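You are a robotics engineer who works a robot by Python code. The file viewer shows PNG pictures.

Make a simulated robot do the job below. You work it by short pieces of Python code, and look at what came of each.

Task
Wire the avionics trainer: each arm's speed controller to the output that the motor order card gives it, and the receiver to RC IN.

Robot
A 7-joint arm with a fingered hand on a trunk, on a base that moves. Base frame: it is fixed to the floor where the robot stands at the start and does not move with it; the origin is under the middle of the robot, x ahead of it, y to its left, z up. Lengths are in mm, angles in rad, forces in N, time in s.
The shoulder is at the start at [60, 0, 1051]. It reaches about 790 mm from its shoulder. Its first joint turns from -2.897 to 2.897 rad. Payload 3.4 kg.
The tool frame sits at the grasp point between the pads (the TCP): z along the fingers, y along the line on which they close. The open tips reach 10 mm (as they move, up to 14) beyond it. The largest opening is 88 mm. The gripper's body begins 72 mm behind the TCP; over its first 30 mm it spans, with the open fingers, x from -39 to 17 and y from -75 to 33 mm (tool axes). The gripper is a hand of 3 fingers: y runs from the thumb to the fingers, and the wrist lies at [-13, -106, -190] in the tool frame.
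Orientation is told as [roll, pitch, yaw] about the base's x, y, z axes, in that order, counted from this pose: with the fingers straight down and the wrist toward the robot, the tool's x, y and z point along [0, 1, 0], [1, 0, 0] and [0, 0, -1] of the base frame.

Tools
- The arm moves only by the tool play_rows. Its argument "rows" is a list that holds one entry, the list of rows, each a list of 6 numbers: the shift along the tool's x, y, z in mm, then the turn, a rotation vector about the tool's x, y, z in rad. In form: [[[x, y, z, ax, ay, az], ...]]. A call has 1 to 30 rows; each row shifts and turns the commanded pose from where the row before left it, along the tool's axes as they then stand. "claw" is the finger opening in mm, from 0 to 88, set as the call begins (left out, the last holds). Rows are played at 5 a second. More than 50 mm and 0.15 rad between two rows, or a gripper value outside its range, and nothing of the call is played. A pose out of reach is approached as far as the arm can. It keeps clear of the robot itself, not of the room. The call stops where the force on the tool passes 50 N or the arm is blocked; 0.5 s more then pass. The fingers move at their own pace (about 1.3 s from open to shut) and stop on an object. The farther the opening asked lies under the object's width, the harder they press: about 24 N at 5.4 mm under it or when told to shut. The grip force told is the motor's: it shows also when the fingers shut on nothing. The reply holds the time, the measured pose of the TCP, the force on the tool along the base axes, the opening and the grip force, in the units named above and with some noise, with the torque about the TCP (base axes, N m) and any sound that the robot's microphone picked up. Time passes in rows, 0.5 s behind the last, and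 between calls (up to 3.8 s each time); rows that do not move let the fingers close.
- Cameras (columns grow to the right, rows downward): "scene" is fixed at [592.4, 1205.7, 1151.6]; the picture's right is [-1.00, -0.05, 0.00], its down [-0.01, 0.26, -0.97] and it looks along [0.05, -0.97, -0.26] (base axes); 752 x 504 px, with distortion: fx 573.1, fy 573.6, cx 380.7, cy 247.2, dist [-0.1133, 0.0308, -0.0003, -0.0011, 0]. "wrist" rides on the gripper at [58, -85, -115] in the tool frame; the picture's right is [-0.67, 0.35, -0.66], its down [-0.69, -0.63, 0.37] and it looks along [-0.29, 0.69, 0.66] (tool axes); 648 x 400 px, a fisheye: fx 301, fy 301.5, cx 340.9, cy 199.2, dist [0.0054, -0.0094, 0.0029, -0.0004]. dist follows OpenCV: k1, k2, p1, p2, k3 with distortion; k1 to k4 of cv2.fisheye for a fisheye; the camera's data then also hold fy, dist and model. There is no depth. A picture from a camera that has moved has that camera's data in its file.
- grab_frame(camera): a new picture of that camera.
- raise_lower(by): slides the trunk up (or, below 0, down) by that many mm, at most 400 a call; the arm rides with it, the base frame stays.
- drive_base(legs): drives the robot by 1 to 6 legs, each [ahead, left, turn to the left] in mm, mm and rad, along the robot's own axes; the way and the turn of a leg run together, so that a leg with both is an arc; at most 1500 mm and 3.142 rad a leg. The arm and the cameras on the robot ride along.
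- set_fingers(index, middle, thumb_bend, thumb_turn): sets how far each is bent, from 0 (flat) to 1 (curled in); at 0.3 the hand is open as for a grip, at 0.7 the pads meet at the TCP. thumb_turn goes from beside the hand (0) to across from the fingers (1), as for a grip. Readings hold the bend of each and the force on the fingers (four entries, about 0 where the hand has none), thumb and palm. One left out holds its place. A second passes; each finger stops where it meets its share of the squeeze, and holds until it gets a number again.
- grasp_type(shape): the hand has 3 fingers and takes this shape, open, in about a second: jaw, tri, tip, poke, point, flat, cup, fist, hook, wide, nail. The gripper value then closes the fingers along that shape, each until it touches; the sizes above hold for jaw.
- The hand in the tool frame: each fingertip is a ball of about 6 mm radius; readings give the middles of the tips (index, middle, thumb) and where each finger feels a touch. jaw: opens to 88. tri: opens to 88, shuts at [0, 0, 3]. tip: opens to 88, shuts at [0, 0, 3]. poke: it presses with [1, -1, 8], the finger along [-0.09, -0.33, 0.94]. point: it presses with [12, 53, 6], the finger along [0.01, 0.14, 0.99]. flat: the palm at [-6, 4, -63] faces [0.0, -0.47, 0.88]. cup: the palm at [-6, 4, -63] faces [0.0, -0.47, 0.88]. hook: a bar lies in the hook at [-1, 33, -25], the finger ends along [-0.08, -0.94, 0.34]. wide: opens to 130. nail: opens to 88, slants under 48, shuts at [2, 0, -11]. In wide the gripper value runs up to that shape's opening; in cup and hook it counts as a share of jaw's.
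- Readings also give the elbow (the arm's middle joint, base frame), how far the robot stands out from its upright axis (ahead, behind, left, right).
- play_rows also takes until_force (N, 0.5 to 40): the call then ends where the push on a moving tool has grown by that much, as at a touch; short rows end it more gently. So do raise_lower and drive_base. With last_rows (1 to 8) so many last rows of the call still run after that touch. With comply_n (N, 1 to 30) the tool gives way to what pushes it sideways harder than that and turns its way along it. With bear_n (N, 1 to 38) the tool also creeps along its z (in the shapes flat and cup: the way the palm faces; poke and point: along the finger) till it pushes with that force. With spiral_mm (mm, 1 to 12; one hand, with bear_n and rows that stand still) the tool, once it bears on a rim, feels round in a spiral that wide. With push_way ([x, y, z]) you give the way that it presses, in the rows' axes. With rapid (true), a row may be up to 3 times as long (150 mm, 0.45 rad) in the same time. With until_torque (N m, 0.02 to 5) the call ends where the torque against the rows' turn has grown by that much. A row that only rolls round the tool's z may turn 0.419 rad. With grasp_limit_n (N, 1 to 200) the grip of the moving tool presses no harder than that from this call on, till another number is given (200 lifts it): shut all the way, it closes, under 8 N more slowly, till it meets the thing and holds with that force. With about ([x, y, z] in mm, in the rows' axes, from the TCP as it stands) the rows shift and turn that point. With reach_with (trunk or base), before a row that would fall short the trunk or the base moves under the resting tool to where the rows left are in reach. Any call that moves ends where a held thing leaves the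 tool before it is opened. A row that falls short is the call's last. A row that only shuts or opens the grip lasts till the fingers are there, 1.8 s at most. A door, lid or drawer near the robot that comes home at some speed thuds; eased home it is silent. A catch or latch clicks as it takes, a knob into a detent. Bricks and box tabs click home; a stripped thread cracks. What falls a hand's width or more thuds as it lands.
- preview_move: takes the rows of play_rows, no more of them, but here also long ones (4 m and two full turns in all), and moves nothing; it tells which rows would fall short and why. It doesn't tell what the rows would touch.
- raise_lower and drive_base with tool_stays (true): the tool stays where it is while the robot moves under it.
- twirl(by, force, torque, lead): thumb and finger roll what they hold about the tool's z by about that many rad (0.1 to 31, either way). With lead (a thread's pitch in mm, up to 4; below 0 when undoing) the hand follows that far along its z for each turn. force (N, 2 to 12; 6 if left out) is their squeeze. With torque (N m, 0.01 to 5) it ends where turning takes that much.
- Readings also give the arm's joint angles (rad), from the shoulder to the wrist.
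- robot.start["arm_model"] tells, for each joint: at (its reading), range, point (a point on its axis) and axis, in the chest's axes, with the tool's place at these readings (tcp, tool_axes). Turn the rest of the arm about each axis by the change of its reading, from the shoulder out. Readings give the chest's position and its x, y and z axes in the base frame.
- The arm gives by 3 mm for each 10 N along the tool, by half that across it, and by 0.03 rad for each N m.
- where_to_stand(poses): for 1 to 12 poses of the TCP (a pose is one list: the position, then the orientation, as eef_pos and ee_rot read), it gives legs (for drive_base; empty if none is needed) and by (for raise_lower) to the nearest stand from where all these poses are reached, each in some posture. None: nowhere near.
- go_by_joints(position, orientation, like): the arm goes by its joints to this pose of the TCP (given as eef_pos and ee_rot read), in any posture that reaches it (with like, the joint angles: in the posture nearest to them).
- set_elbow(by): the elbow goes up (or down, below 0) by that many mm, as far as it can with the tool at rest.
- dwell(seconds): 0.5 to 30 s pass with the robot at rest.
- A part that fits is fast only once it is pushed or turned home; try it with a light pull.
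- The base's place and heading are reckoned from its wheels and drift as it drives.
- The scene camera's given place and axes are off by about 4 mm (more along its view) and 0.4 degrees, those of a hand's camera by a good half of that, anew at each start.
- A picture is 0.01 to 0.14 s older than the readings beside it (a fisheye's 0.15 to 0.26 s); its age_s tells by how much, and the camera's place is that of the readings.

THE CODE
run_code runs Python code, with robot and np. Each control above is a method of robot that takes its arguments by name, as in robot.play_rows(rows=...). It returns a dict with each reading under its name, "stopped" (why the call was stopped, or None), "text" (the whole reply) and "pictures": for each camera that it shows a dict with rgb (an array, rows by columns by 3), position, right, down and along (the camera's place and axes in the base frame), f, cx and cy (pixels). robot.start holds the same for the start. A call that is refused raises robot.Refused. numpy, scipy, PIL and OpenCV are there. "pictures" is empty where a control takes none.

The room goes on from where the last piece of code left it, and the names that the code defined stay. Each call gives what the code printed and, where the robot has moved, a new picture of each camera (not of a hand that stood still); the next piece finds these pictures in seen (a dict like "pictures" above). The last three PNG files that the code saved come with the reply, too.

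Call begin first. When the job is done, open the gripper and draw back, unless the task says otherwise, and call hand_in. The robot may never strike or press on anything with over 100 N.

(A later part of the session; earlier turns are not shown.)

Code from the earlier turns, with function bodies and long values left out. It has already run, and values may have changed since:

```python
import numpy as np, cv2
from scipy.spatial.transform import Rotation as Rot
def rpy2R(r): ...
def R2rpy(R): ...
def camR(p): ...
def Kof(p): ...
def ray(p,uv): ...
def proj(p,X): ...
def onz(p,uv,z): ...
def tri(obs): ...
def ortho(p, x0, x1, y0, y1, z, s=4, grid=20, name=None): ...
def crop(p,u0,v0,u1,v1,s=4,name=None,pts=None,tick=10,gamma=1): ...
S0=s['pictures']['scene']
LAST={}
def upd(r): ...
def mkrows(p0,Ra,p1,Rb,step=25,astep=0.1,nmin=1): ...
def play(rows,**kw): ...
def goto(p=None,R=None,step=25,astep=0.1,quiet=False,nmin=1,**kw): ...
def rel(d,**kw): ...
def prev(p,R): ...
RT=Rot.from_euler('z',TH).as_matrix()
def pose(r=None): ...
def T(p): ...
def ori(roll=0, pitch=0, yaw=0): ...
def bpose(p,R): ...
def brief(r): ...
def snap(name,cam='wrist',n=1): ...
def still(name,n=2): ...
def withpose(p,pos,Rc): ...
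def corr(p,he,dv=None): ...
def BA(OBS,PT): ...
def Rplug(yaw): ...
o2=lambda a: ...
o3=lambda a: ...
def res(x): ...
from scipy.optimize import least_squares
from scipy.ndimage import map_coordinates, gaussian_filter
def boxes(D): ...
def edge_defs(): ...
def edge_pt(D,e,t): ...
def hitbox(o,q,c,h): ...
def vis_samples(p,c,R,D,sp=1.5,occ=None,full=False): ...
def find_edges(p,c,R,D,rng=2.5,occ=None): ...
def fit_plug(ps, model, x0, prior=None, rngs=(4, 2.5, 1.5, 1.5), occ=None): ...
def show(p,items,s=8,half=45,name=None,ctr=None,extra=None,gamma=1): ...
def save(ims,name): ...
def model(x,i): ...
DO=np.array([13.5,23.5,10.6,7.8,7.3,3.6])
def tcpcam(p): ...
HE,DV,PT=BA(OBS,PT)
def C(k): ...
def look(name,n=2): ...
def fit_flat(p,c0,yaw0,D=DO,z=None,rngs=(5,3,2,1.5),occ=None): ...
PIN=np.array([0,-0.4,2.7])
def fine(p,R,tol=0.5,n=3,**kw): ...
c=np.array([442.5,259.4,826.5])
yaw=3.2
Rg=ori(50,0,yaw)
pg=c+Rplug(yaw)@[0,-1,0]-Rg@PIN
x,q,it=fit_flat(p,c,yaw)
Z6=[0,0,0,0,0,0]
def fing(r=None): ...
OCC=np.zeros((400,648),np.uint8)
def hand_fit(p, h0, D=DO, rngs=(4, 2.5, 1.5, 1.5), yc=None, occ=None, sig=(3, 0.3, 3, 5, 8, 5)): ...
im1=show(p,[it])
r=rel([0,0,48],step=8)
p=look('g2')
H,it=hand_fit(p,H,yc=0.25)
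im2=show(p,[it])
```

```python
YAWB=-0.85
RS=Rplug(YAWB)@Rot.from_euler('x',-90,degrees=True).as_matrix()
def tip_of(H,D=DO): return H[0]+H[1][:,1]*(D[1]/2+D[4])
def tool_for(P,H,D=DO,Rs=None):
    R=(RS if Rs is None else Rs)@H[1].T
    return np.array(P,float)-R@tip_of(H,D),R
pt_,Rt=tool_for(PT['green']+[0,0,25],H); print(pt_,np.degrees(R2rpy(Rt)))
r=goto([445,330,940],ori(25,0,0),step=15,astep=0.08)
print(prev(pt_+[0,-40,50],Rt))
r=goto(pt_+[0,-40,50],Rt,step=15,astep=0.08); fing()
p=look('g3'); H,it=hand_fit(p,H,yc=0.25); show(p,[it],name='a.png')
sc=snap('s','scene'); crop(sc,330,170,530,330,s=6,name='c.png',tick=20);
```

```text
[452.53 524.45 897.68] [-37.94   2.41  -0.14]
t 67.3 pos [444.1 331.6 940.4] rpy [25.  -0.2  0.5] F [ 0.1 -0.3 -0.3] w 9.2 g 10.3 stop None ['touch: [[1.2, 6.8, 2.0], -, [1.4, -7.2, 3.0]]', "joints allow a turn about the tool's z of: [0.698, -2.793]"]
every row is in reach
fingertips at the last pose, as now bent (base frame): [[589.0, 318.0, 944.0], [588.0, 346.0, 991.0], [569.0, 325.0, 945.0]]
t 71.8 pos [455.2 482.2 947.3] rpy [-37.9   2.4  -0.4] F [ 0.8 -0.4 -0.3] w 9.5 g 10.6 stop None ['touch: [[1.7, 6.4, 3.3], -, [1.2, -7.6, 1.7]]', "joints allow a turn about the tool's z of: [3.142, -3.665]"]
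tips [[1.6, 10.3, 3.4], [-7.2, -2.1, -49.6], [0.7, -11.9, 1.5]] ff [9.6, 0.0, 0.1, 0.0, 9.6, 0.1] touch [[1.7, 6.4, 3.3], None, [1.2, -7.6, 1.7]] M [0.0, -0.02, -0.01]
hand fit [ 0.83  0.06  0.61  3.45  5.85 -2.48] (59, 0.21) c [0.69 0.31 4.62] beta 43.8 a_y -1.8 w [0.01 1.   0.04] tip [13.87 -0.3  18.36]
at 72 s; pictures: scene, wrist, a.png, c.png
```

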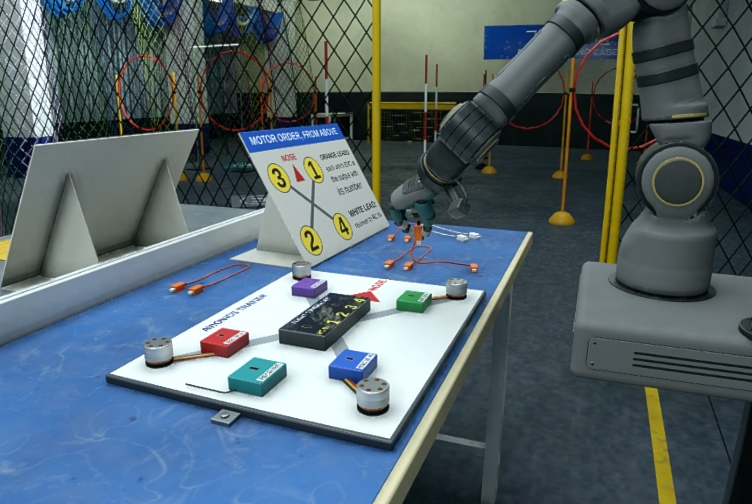

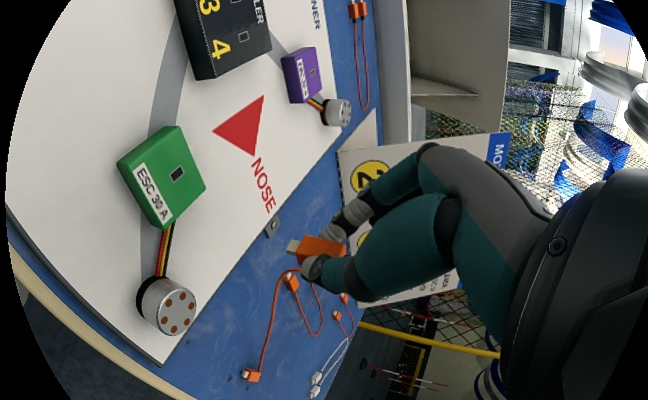

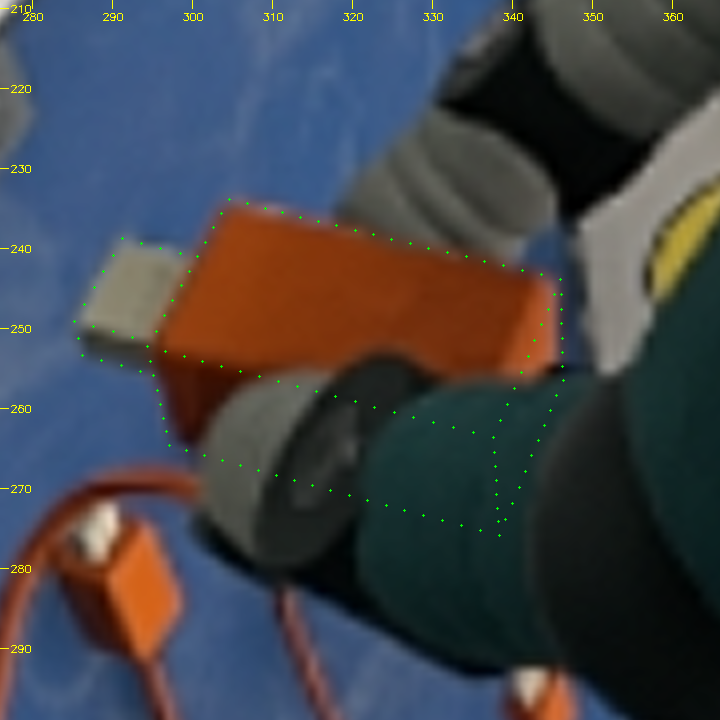

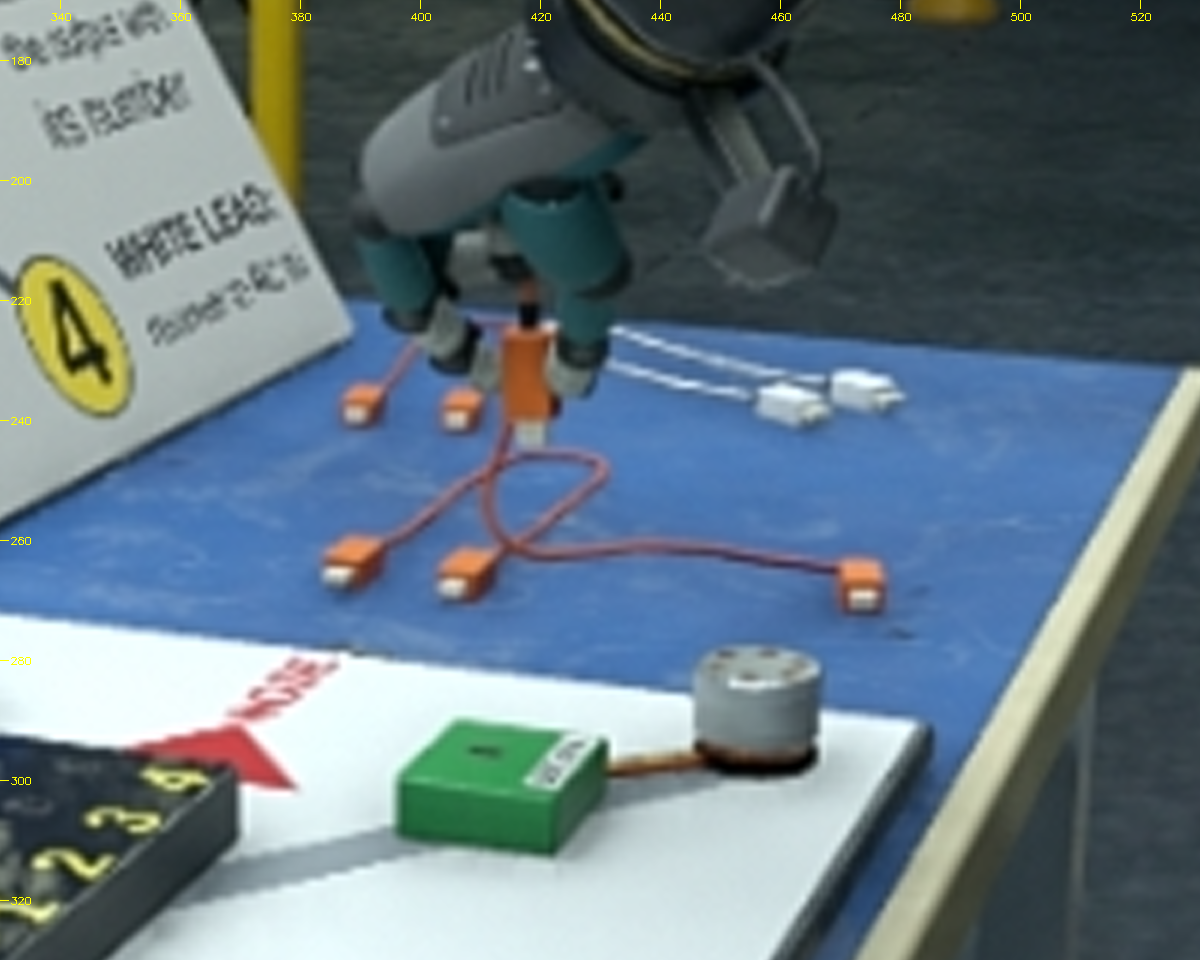

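```python
SC0=T(S0)
so={'recv':(589,460),'red':(472,342),'blue':(933,425),'green':(1155,199),'purple':(779,150),'RC':(777,311),'B':(1044,220),'C':(1010,182)}
X=np.array([PT[n] for n in so]); U=np.array(list(so.values()))/3.6+[90,240]
sol=least_squares(lambda d:np.r_[((proj(corr(SC0,np.zeros(6),d),X)-U)/0.4).ravel(),d[:3]/10,d[3:]/0.015],np.zeros(6),loss='soft_l1'); DS=sol.x; print(DS[:3],np.degrees(DS[3:]),sol.fun[:16]*0.4)
def scene(n=2):
    return corr(snap('s','scene',n=n),np.zeros(6),DS)
def Hb(c,beta,ay=0,wz=0):
    b=np.radians(beta); a=np.array([np.sin(b),0,np.cos(b)]); w=np.array([0,1.,0]); t=np.cross(w,a)
    R=np.array([w,a,t]).T@Rot.from_euler('zy',[-ay,wz],degrees=True).as_matrix()
    return np.array(c,float),R
H,it=hand_fit(p,Hb([0,0.2,4],40),sig=(3,0.3,3,0.6,8,0.6))
for k in ['g1','g2']: hand_fit(C(k),Hb([0,0.2,4],40),sig=(3,0.3,3,0.6,8,0.6))
sc=scene()
save([show(p,[it]),show(sc,[it],half=22.5,s=16)],'a.png')
```

```text
[10.76  5.22  0.78] [ 0.    0.03 -0.74] [-0.38  0.41  0.12 -0.23 -0.06 -0.03 -0.07 -0.37  0.12  0.14  0.53 -0.23  0.12  0.46 -0.28 -0.03]
hand fit [ 0.77  0.05  0.63  0.09  1.94 -0.07] (58, 0.27) c [0.77 0.25 4.63] beta 41.9 a_y -0.1 w [0. 1. 0.] tip [13.5   0.21 18.8 ]
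hand fit [-0.38  0.33 -0.01 -0.05 -0.45  0.16] (59, 0.19) c [-0.38  0.53  3.99] beta 39.5 a_y 0.1 w [-0.  1. -0.] tip [11.75  0.57 18.68]
hand fit [-0.47  0.61  0.29 -0.07  0.59  0.15] (60, 0.16) c [-0.47  0.81  4.29] beta 40.6 a_y 0.2 w [-0.  1. -0.] tip [11.93  0.86 18.75]
at 72 s; pictures: a.png
```

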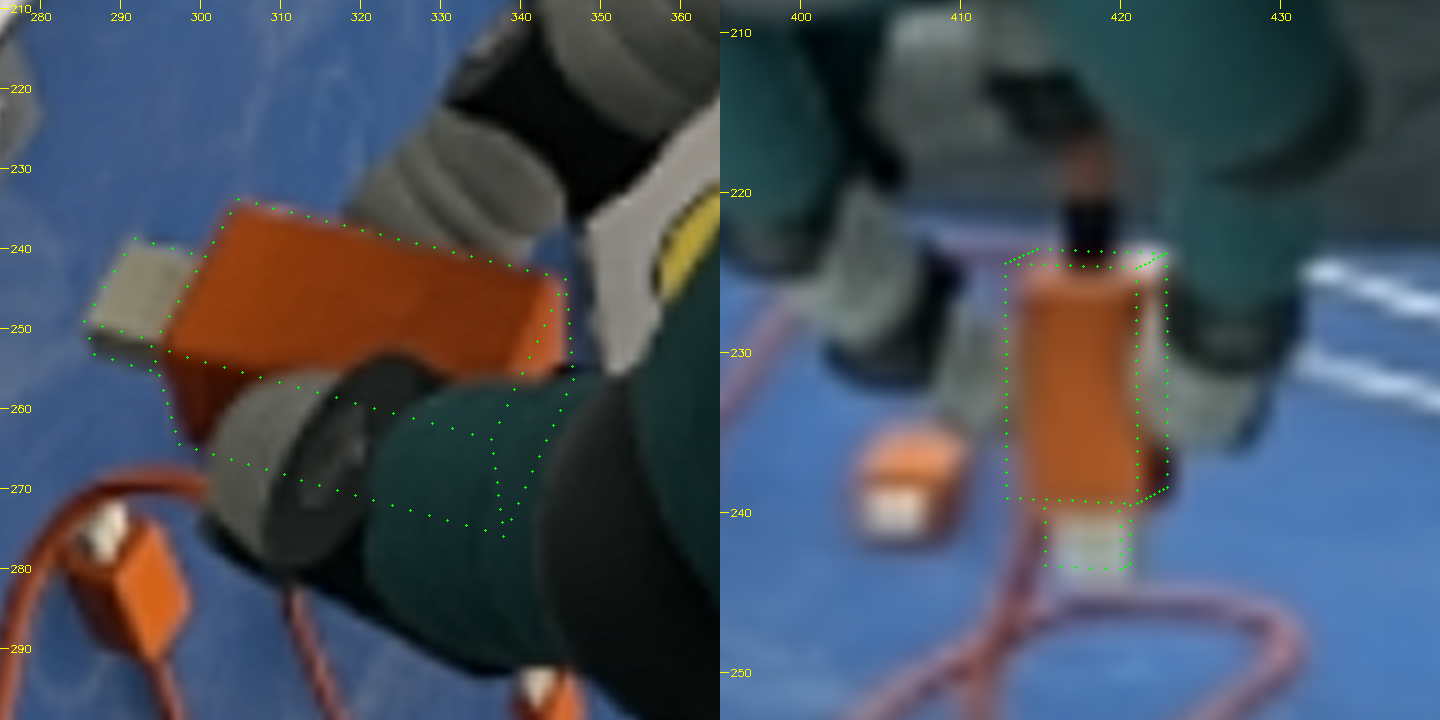

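```python
SIG=(3,0.3,3,0.6,8,0.6)
def rim(P,name,off=0,n=14):
    a=(6.45 if name in('RC','recv') else 5.05)+off; b=3.05+off
    t=np.linspace(-1,1,n); s_=np.linspace(-1,1,n*2//3)
    q=np.vstack([np.c_[a*t,b+0*t],np.c_[a*t,-b+0*t],np.c_[a+0*s_,b*s_],np.c_[-a+0*s_,b*s_]])
    return P+np.c_[q,np.zeros(len(q))]@Rplug(YAWB).T
def fit_sock(p,name,rng=3,mask=None):
    g=p['rgb'].astype(float).min(2); P=PT[name]; best=[]
    r0=rim(P,name); ri=rim(P,name,-1.4); ro=rim(P,name,1.4)
    def val(X):
        uv=proj(p,X); return map_coordinates(g,[uv[:,1],uv[:,0]],order=3,prefilter=False)
    ok=np.ones(len(r0),bool)
    if mask is not None:
        uv=proj(p,r0).round().astype(int); ok=~mask[uv[:,1],uv[:,0]].astype(bool)
    def sc(d):
        d=np.r_[d,0]; a=val(r0+d); return np.mean(np.minimum(a-val(ri+d),a-val(ro+d))[ok]+0.3*(2*a-val(ri+d)-val(ro+d))[ok])
    G=[(sc([a,b]),a,b) for a in np.arange(-rng,rng+.01,0.5) for b in np.arange(-rng,rng+.01,0.5)]
    _,a0,b0=max(G)
    G=[(sc([a0+a,b0+b]),a0+a,b0+b) for a in np.arange(-.5,.51,0.1) for b in np.arange(-.5,.51,0.1)]
    v,a0,b0=max(G); return P+[a0,b0,0],round(v,1)
def check(name,key,D=DO,yc=0.25,png='a.png',occ=None):
    global H
    p=look(key,n=3); H,it=hand_fit(p,H,D=D,yc=yc,sig=SIG,occ=occ)
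    S,v=fit_sock(p,name); tip=p['tcp']+p['R']@tip_of(H,D)
    Rp=p['R']@H[1]; err=np.degrees(Rot.from_matrix(Rp@RS.T).as_rotvec())
    print('socket seen',S,'map off',S-PT[name],'score',v,'tip-socket',tip-S,'rot err',err)
    ctr=(proj(p,S)[0]+proj(p,it[0])[0])/2
    save([show(p,[it],ctr=ctr,half=48,s=8,extra=rim(S,name)),crop(p,int(ctr[0]-48),int(ctr[1]-48),int(ctr[0]-48)+96,int(ctr[1]-48)+96,s=8,gamma=0.8)],png)
    return S,tip
pt_,Rt=tool_for(PT['green']+[0,0,8],H)
r=goto(pt_+[0,0,20],Rt,step=15,astep=0.08)
r=fine(pt_,Rt,step=8)
S,tip=check('green','g4')
```

```text
t 74.1 pos [450.5 525.6 900.4] rpy [-41.9   0.   -0.7] F [-0.5  0.2  0. ] w 9.6 g 11.1 stop None ['touch: [[2.3, 5.9, 2.8], -, [1.6, -7.7, 3.8]]', "joints allow a turn about the tool's z of: [2.793, -3.665]"]
t 78.0 pos [452.4 524.3 881.8] rpy [-41.8  -0.3  -0.8] F [0.5 0.5 1. ] w 9.6 g 10.7 stop None ['touch: [[1.6, 6.4, 2.2], -, [3.0, -8.1, 3.1]]', "joints allow a turn about the tool's z of: [2.967, -3.84]"]
hand fit [ 0.35  0.08  0.48 -0.07  5.3   0.14] (59, 0.25) c [1.12 0.33 5.11] beta 47.2 a_y 0.0 w [-0.  1.  0.] tip [15.1   0.34 18.04]
socket seen [453.83 520.58 850.53] map off [ 1.  -1.3  0. ] score 24.0 tip-socket [-0.93  2.9   7.65] rot err [ 5.35 -0.5   0.05]
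at 79 s; pictures: scene, wrist, a.png
```

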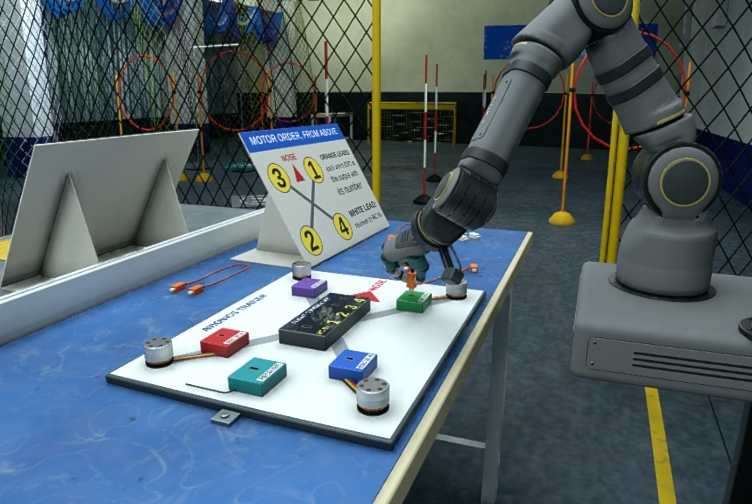

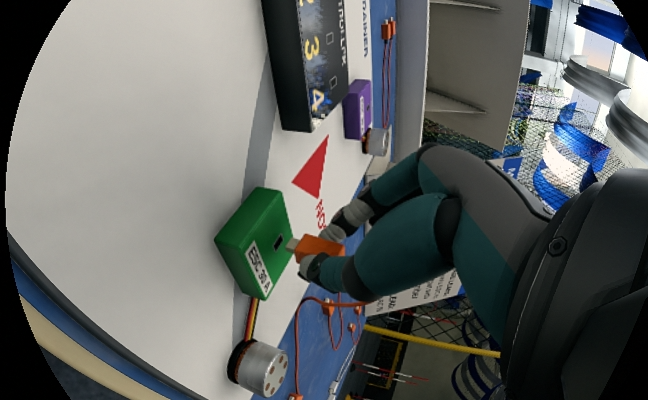

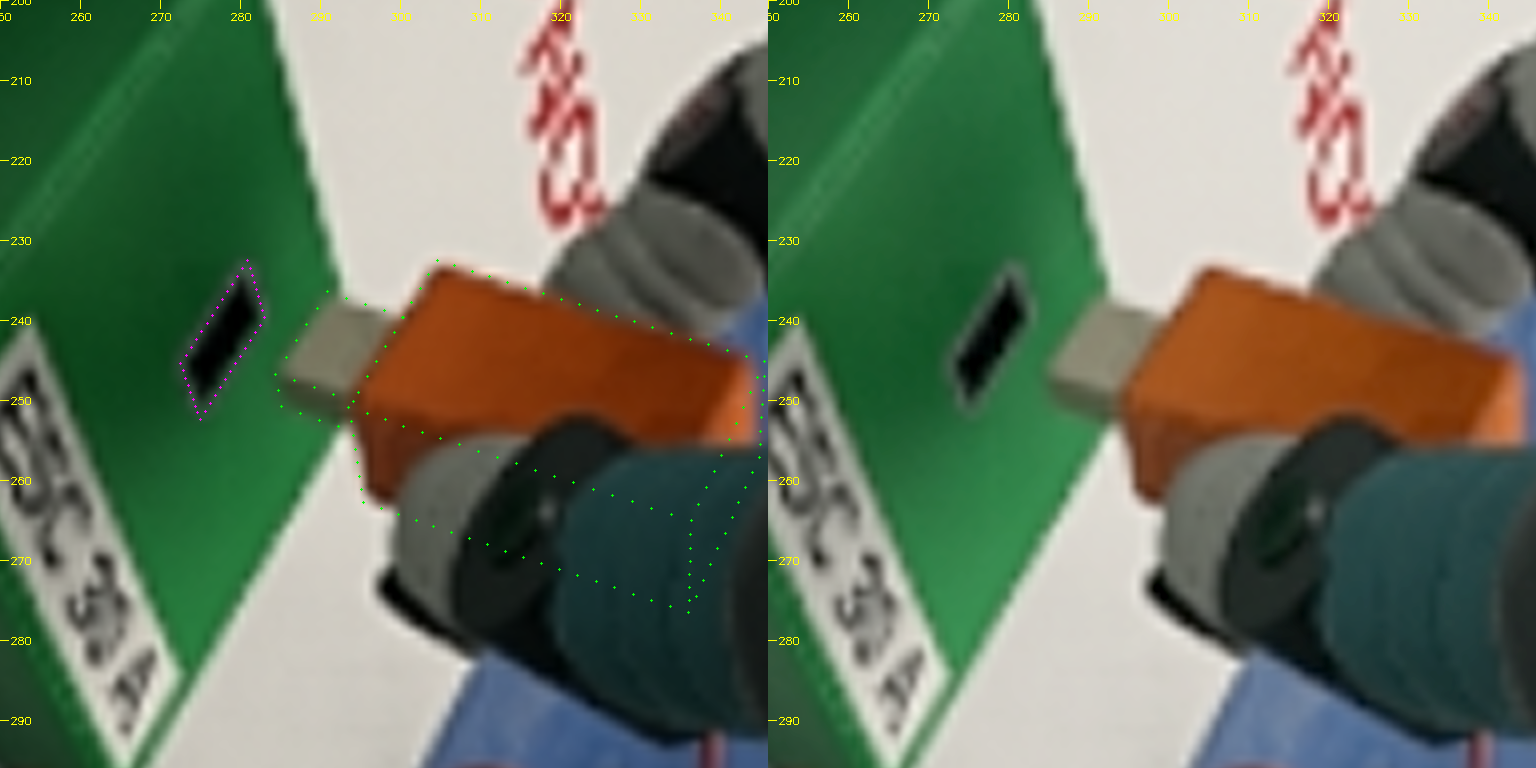

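```python
pt_,Rt=tool_for(PT['green']+[0,0,4],H)
r=fine(pt_,Rt,step=8,n=1); fing()
S,tip=check('green','g5')
sc=scene(); it=(pose()[0]+pose()[1]@H[0],pose()[1]@H[1],DO)
save([show(sc,[it],half=22.5,s=16,extra=rim(PT['green'],'green')),crop(sc,380,215,500,335,s=6,tick=20)],'b.png')
```

```text
t 80.3 pos [452.5 523.9 879.8] rpy [-47.2   0.2  -0.7] F [-0.1  0.2  0.4] w 9.6 g 11.3 stop None ['touch: [[2.5, 6.0, 3.0], -, [3.9, -7.1, 3.4]]', "joints allow a turn about the tool's z of: [2.793, -3.665]"]
tips [[1.9, 8.2, 2.4], [-7.2, -2.1, -49.6], [2.5, -11.5, 4.2]] ff [9.3, 0.0, 0.0, 0.1, 9.3, 0.0] touch [[2.5, 6.0, 3.0], None, [3.9, -7.1, 3.4]] M [0.0, -0.02, 0.04]
hand fit [-0.09  0.65  0.86 -0.17 -1.53  0.38] (60, 0.23) c [1.03 0.9  5.97] beta 45.7 a_y 0.4 w [-0.01  1.   -0.  ] tip [14.67  1.04 19.27]
socket seen [453.93 519.58 850.53] map off [ 1.1 -2.3  0. ] score 17.1 tip-socket [-0.54  0.23  5.41] rot err [-1.5  -0.17 -0.04]
at 81 s; pictures: scene, wrist, a.png, b.png
```

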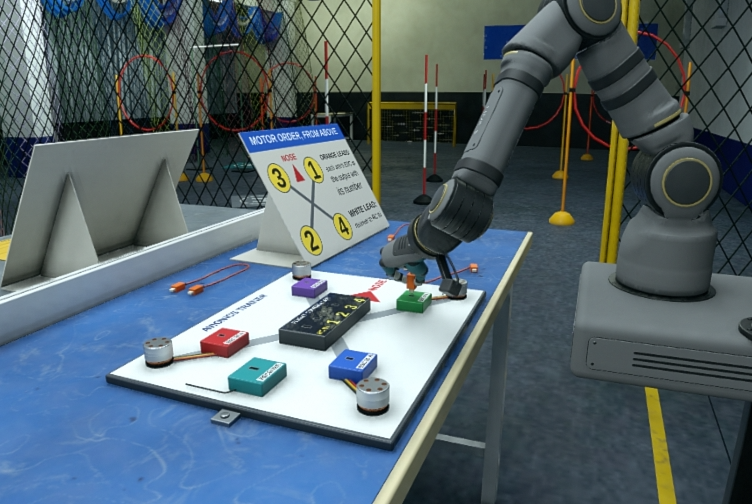

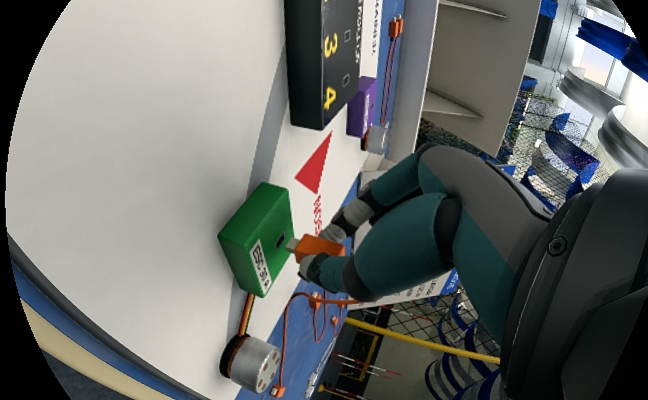

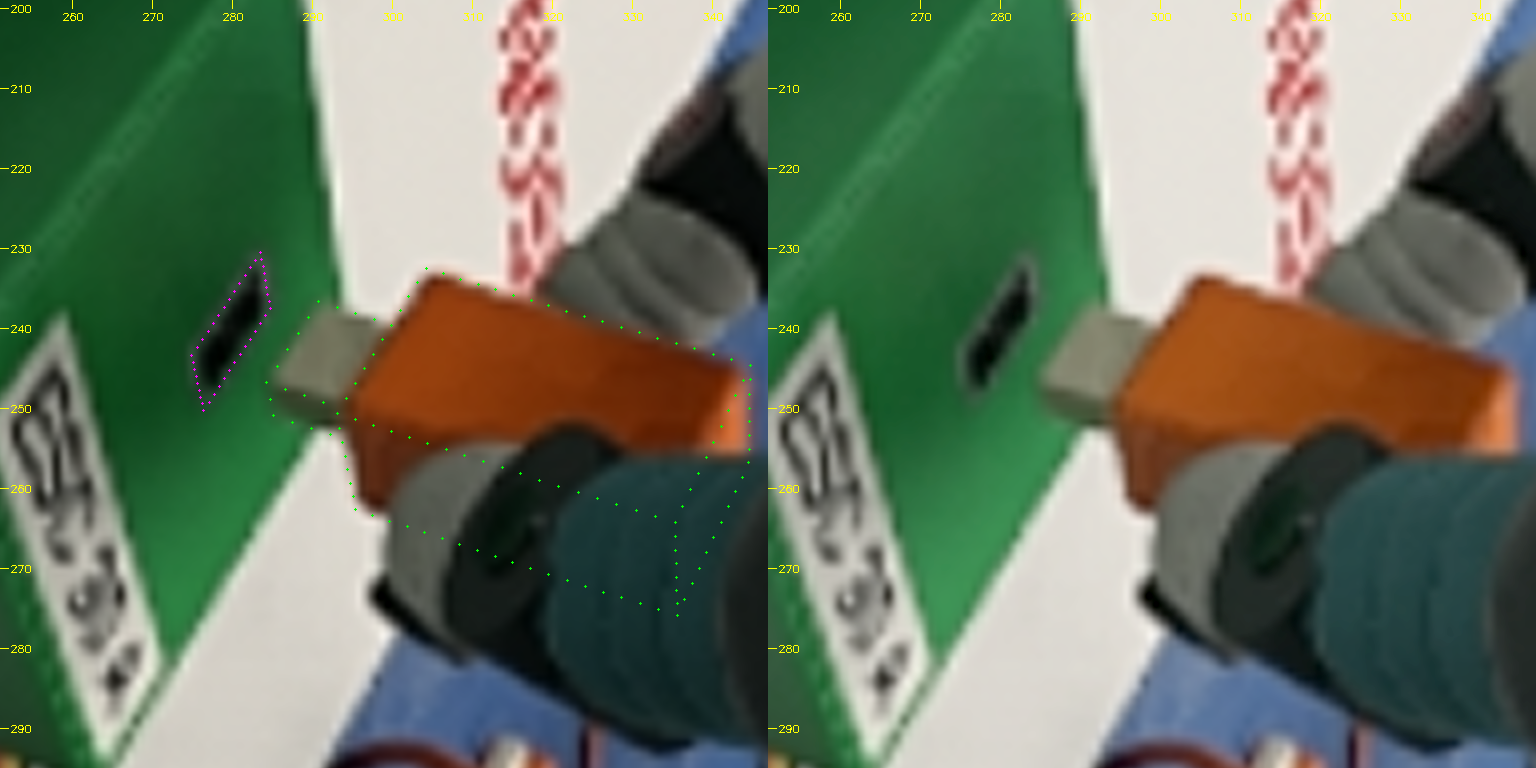

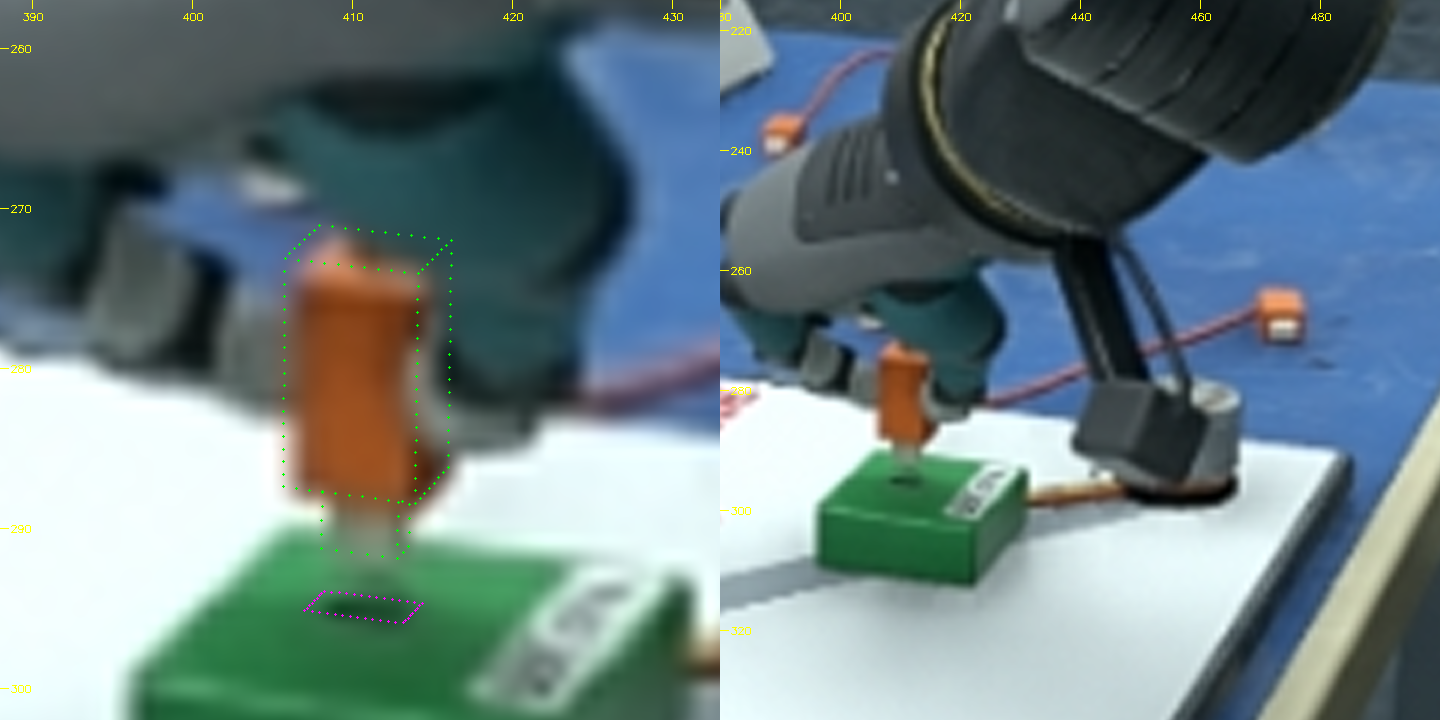

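```python
def tipz(D=DO):
    p0,R=pose(); return p0+R@tip_of(H,D)
r=rel([0.2,0.4,0],quiet=True)
r=rel([0,0,-12],step=1,until_force=3); fing(); print('tip',tipz())
S,tip=check('green','g6')
```

```text
t 83.9 pos [453.2 525.1 871.6] rpy [-47.3   0.2  -1.1] F [ 0.3 -0.1 -0.1] w 9.7 g 16.8 stop stopped in row 11: the force on the tool changed by as much as was asked; the commanded pose now lies on the row's line, as far along as the tool got ['touch: [[0.9, 5.5, 3.4], -, [2.2, -8.3, 2.6]]', "joints allow a turn about the tool's z of: [2.793, -3.665]", "stopped in row 11: the force on the tool changed by as much as was asked; the commanded pose now lies on the row's line, as far along as the tool got"]
tips [[1.0, 8.7, 2.9], [-7.2, -2.1, -49.6], [2.0, -10.6, 2.6]] ff [15.6, 0.0, 0.0, 0.0, 16.2, 0.0] touch [[0.9, 5.5, 3.4], None, [2.2, -8.3, 2.6]] M [0.0, 0.0, 0.01]
tip [454.06 520.82 847.75]
hand fit [-0.17  0.24 -1.36 -0.11 -0.45  0.18] (60, 0.34) c [0.86 0.49 4.61] beta 45.3 a_y 0.6 w [-0.01  1.   -0.01] tip [14.39  0.7  18.02]
socket seen [454.93 524.08 850.53] map off [2.1 2.2 0. ] score 1.3 tip-socket [-1.4  -3.34 -0.23] rot err [-2.07 -0.48 -0.48]
at 84 s; pictures: scene, wrist, a.png
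```

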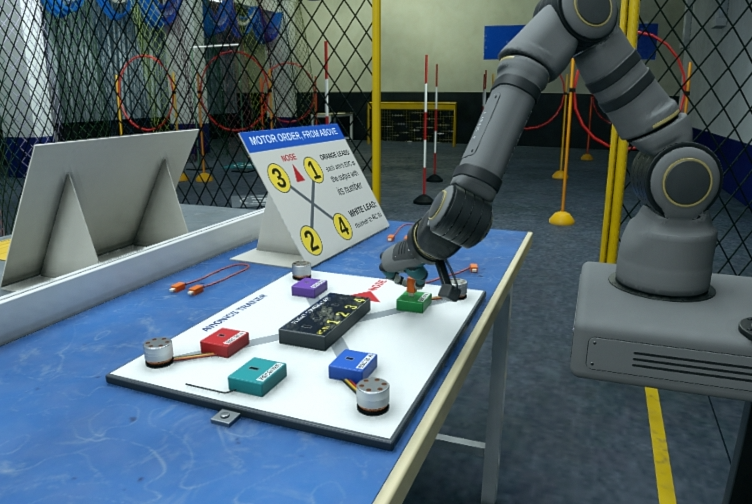

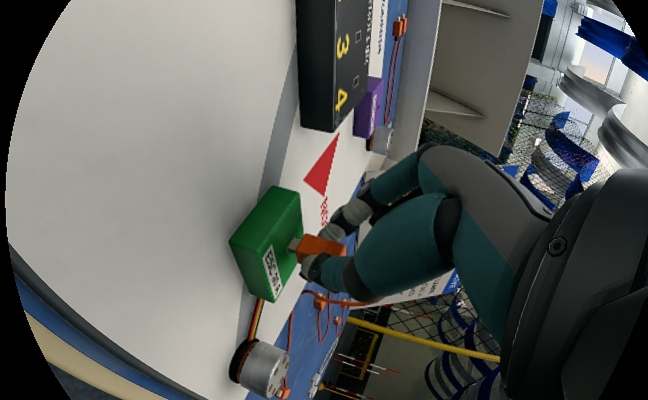

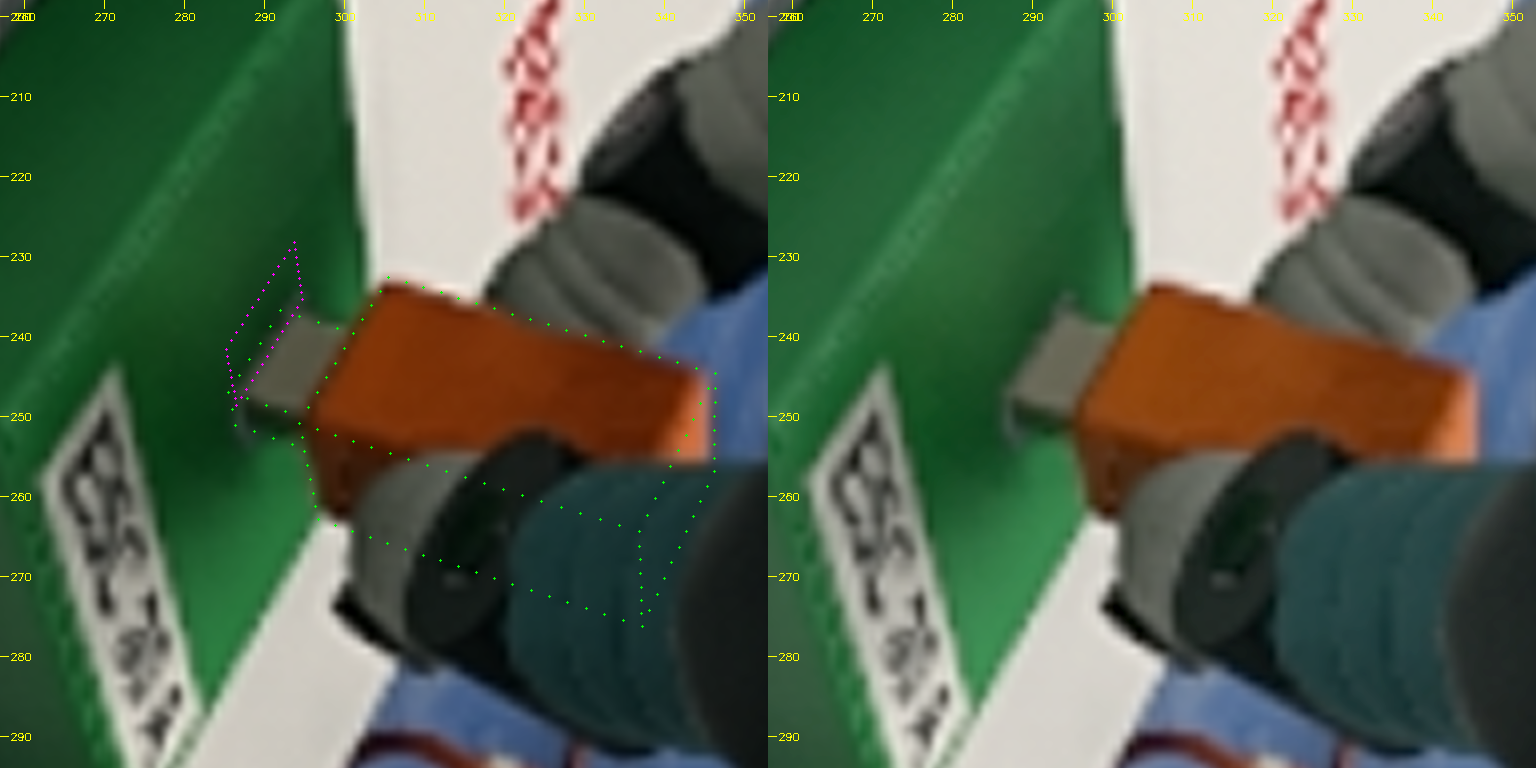

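```python
r=rel([0,0,-9],step=0.6,until_force=8); fing(); print('tip',tipz())
S,tip=check('green','g7'); brief(LAST)
```

```text
t 87.4 pos [453.4 524.4 867.6] rpy [-47.4   0.1  -1. ] F [ 0.5 -0.8  2.8] w 8.6 g 24.2 stop stopped in row 13: the force on the tool changed by as much as was asked; the commanded pose now lies on the row's line, as far along as the tool got ['touch: [[1.0, 5.8, 2.6], -, [0.9, -8.1, 2.1]]', "joints allow a turn about the tool's z of: [2.793, -3.84]", "stopped in row 13: the force on the tool changed by as much as was asked; the commanded pose now lies on the row's line, as far along as the tool got"]
tips [[1.0, 8.7, 2.9], [-7.2, -2.1, -49.6], [1.3, -11.3, 2.2]] ff [22.7, 0.1, 0.0, 0.0, 22.2, 0.1] touch [[1.0, 5.8, 2.6], None, [0.9, -8.1, 2.1]] M [-0.02, 0.03, 0.0]
tip [454.01 520.87 844.81]
hand fit [-1.49  0.07 -0.31 -0.05  1.13  0.12] (43, 0.31) c [-0.63  0.32  4.31] beta 46.4 a_y 0.7 w [-0.01  1.   -0.01] tip [13.17  0.56 17.44]
socket seen [453.33 518.38 850.53] map off [ 0.5 -3.5  0. ] score 1.0 tip-socket [ 0.54  2.09 -4.44] rot err [-1.   -0.62 -0.42]
t 87.9 pos [453.4 524.4 867.6] rpy [-47.4   0.1  -1. ] F [-0.1  1.   2.7] w 8.6 g 23.7 stop None ['mean force: [0.61, 0.0, 3.1]', 'touch: [[1.1, 5.5, 3.3], -, [1.0, -8.5, 2.2]]']
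at 88 s; pictures: scene, wrist, a.png
```

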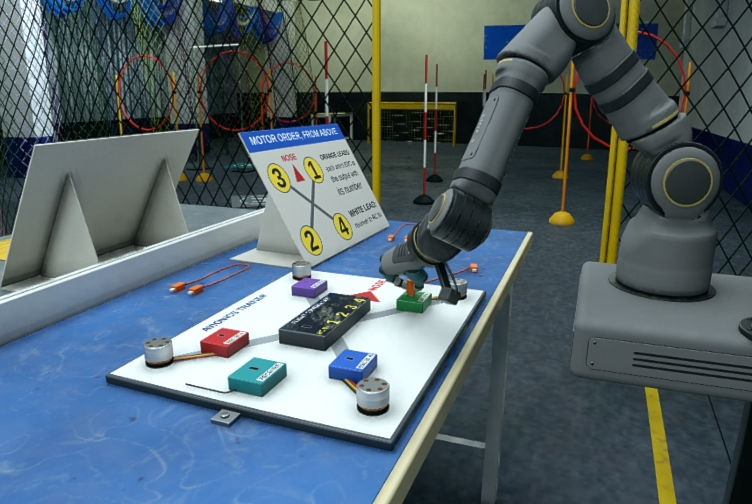

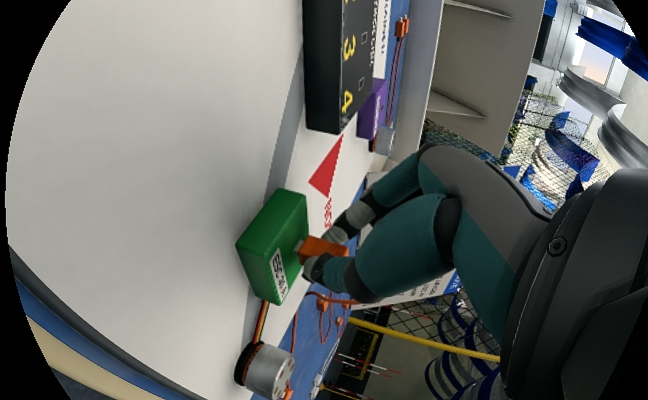

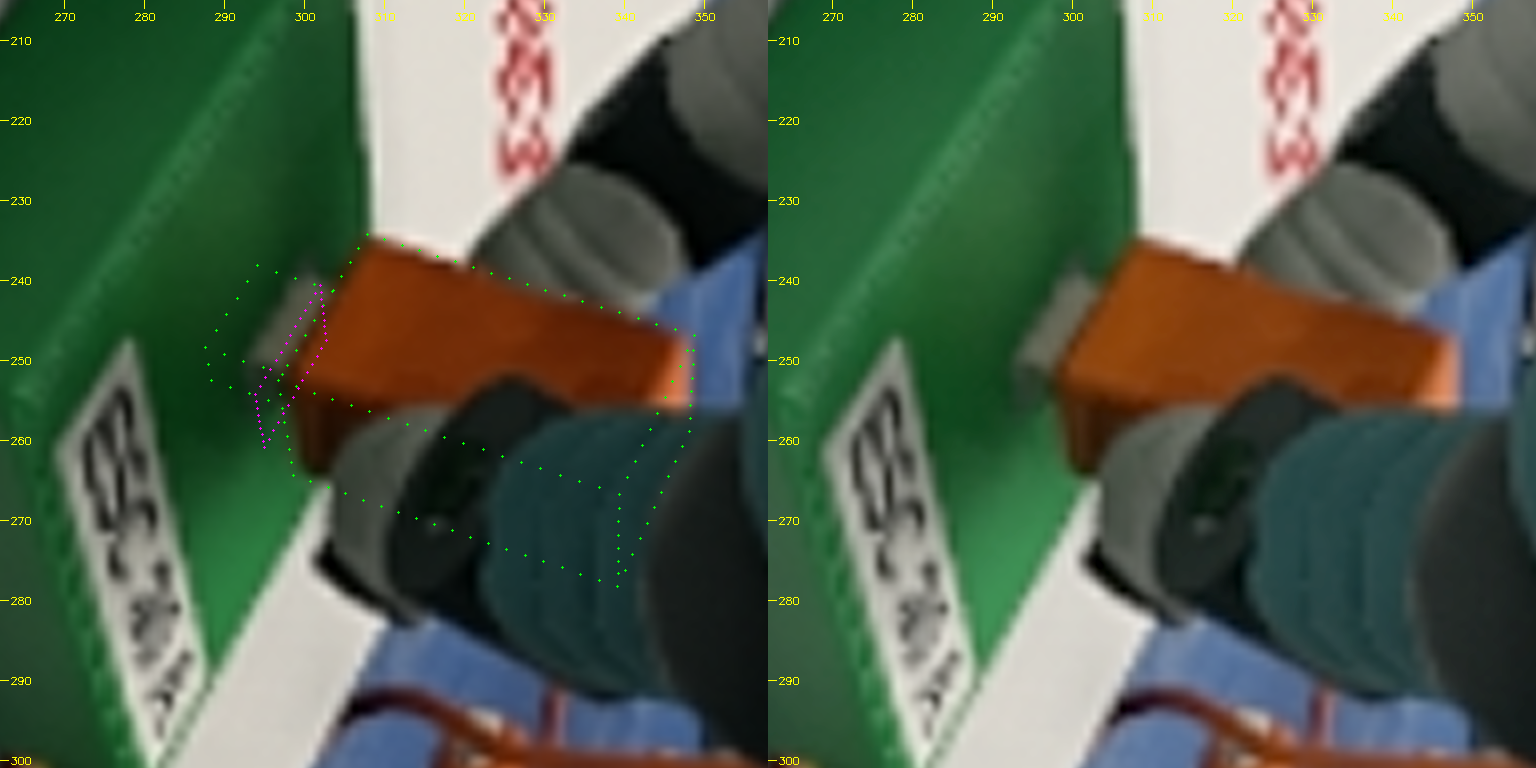

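```python
r=rel([0,0,-10],step=0.6,until_force=14); fing(); print('tip',tipz())
p=look('g8'); brief(LAST); crop(p,265,205,361,301,s=8,gamma=0.7,name='a.png');
```

```text
t 91.7 pos [452.4 524.6 863.4] rpy [-47.3  -0.1  -1. ] F [ 1.7  2.4 12.9] w 8.6 g 24.0 stop None ['touch: [[0.7, 5.8, 2.8], -, [0.5, -8.3, 1.9]]', "joints allow a turn about the tool's z of: [2.793, -3.84]", 'heard: snap']
tips [[1.0, 8.7, 2.9], [-7.2, -2.1, -49.6], [0.7, -11.1, 1.7]] ff [24.1, 0.1, 0.1, 0.1, 22.7, 0.0] touch [[0.7, 5.8, 2.8], None, [0.5, -8.3, 1.9]] M [-0.03, 0.0, -0.02]
tip [452.92 520.71 841.89]
t 92.2 pos [452.4 524.6 863.4] rpy [-47.5  -0.   -1.2] F [ 1.1  1.7 13.3] w 8.6 g 24.1 stop None ['mean force: [1.88, 1.55, 14.19]', 'touch: [[1.2, 5.2, 2.8], -, [0.5, -8.4, 2.9]]']
at 92 s; pictures: scene, wrist, a.png
```

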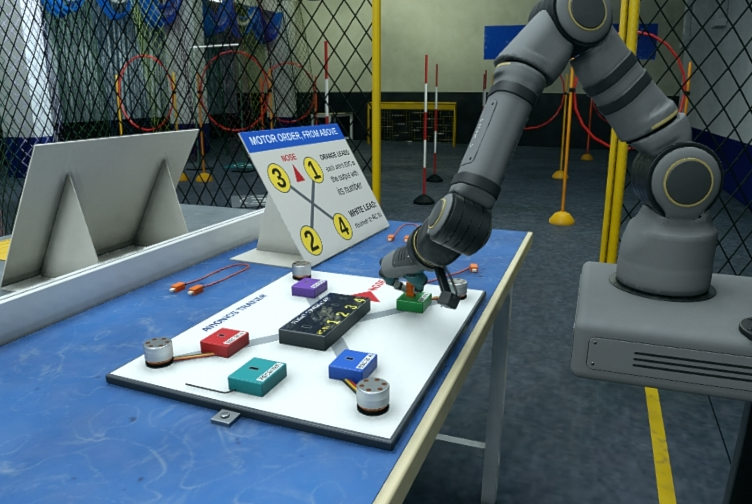

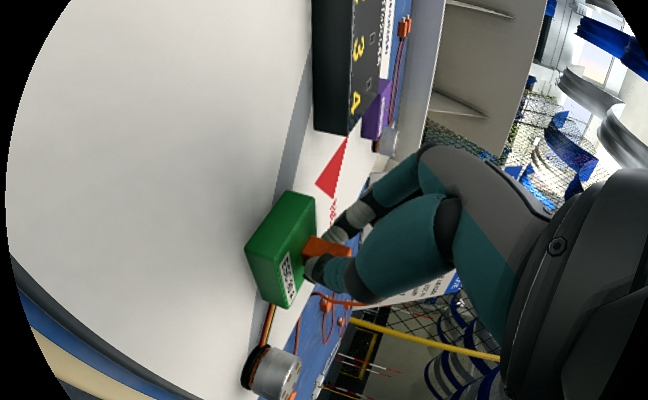

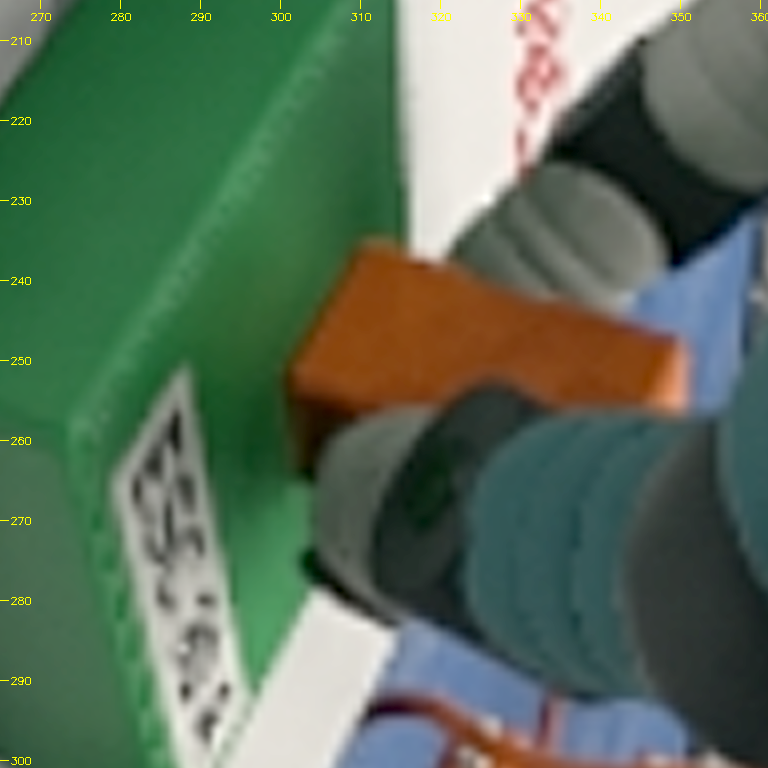

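```python
def Fm():
    r=upd(robot.dwell(seconds=0.5))
    return RT.T@np.array(r.get('mean force',r['force']))
def unload():
    for i in range(3):
        f=Fm(); 
        if f[2]<2.5: break
        rel([0,0,min(4,0.3*(f[2]-1))],quiet=True)
    print('unloaded',f)
def release(w=32,back=45):
    r=play([Z6]*3,claw=w); brief(r)
    p0,R=pose(); r=goto(p0-R[:,2]*back+[0,0,10],R,step=8); return r
unload(); release()
r=rel([0,0,50]); p=look('g9'); crop(p,100,100,400,400,s=3,name='a.png',tick=20)
sc=scene(); crop(sc,330,190,530,350,s=6,name='c.png',tick=20);
```

```text
unloaded [0.42 0.75 4.36]
t 96.9 pos [452.2 523.4 863.7] rpy [-47.3   0.1  -1. ] F [-0.2 -0.4  0.1] w 31.9 g 0.1 stop None ['mean force: [-0.01, 0.49, 0.82]', "joints allow a turn about the tool's z of: [2.793, -3.84]"]
t 98.8 pos [453.7 556.9 903.9] rpy [-47.3   0.1  -1. ] F [ 0.2  0.2 -0.4] w 31.9 g 0.1 stop None ["joints allow a turn about the tool's z of: [2.269, -2.793]"]
t 99.8 pos [453.  557.  955.5] rpy [-47.3   0.1  -1. ] F [ 0.7  0.  -0.4] w 31.9 g 0.0 stop None ["joints allow a turn about the tool's z of: [2.094, -2.793]"]
at 100 s; pictures: scene, wrist, a.png, c.png
```

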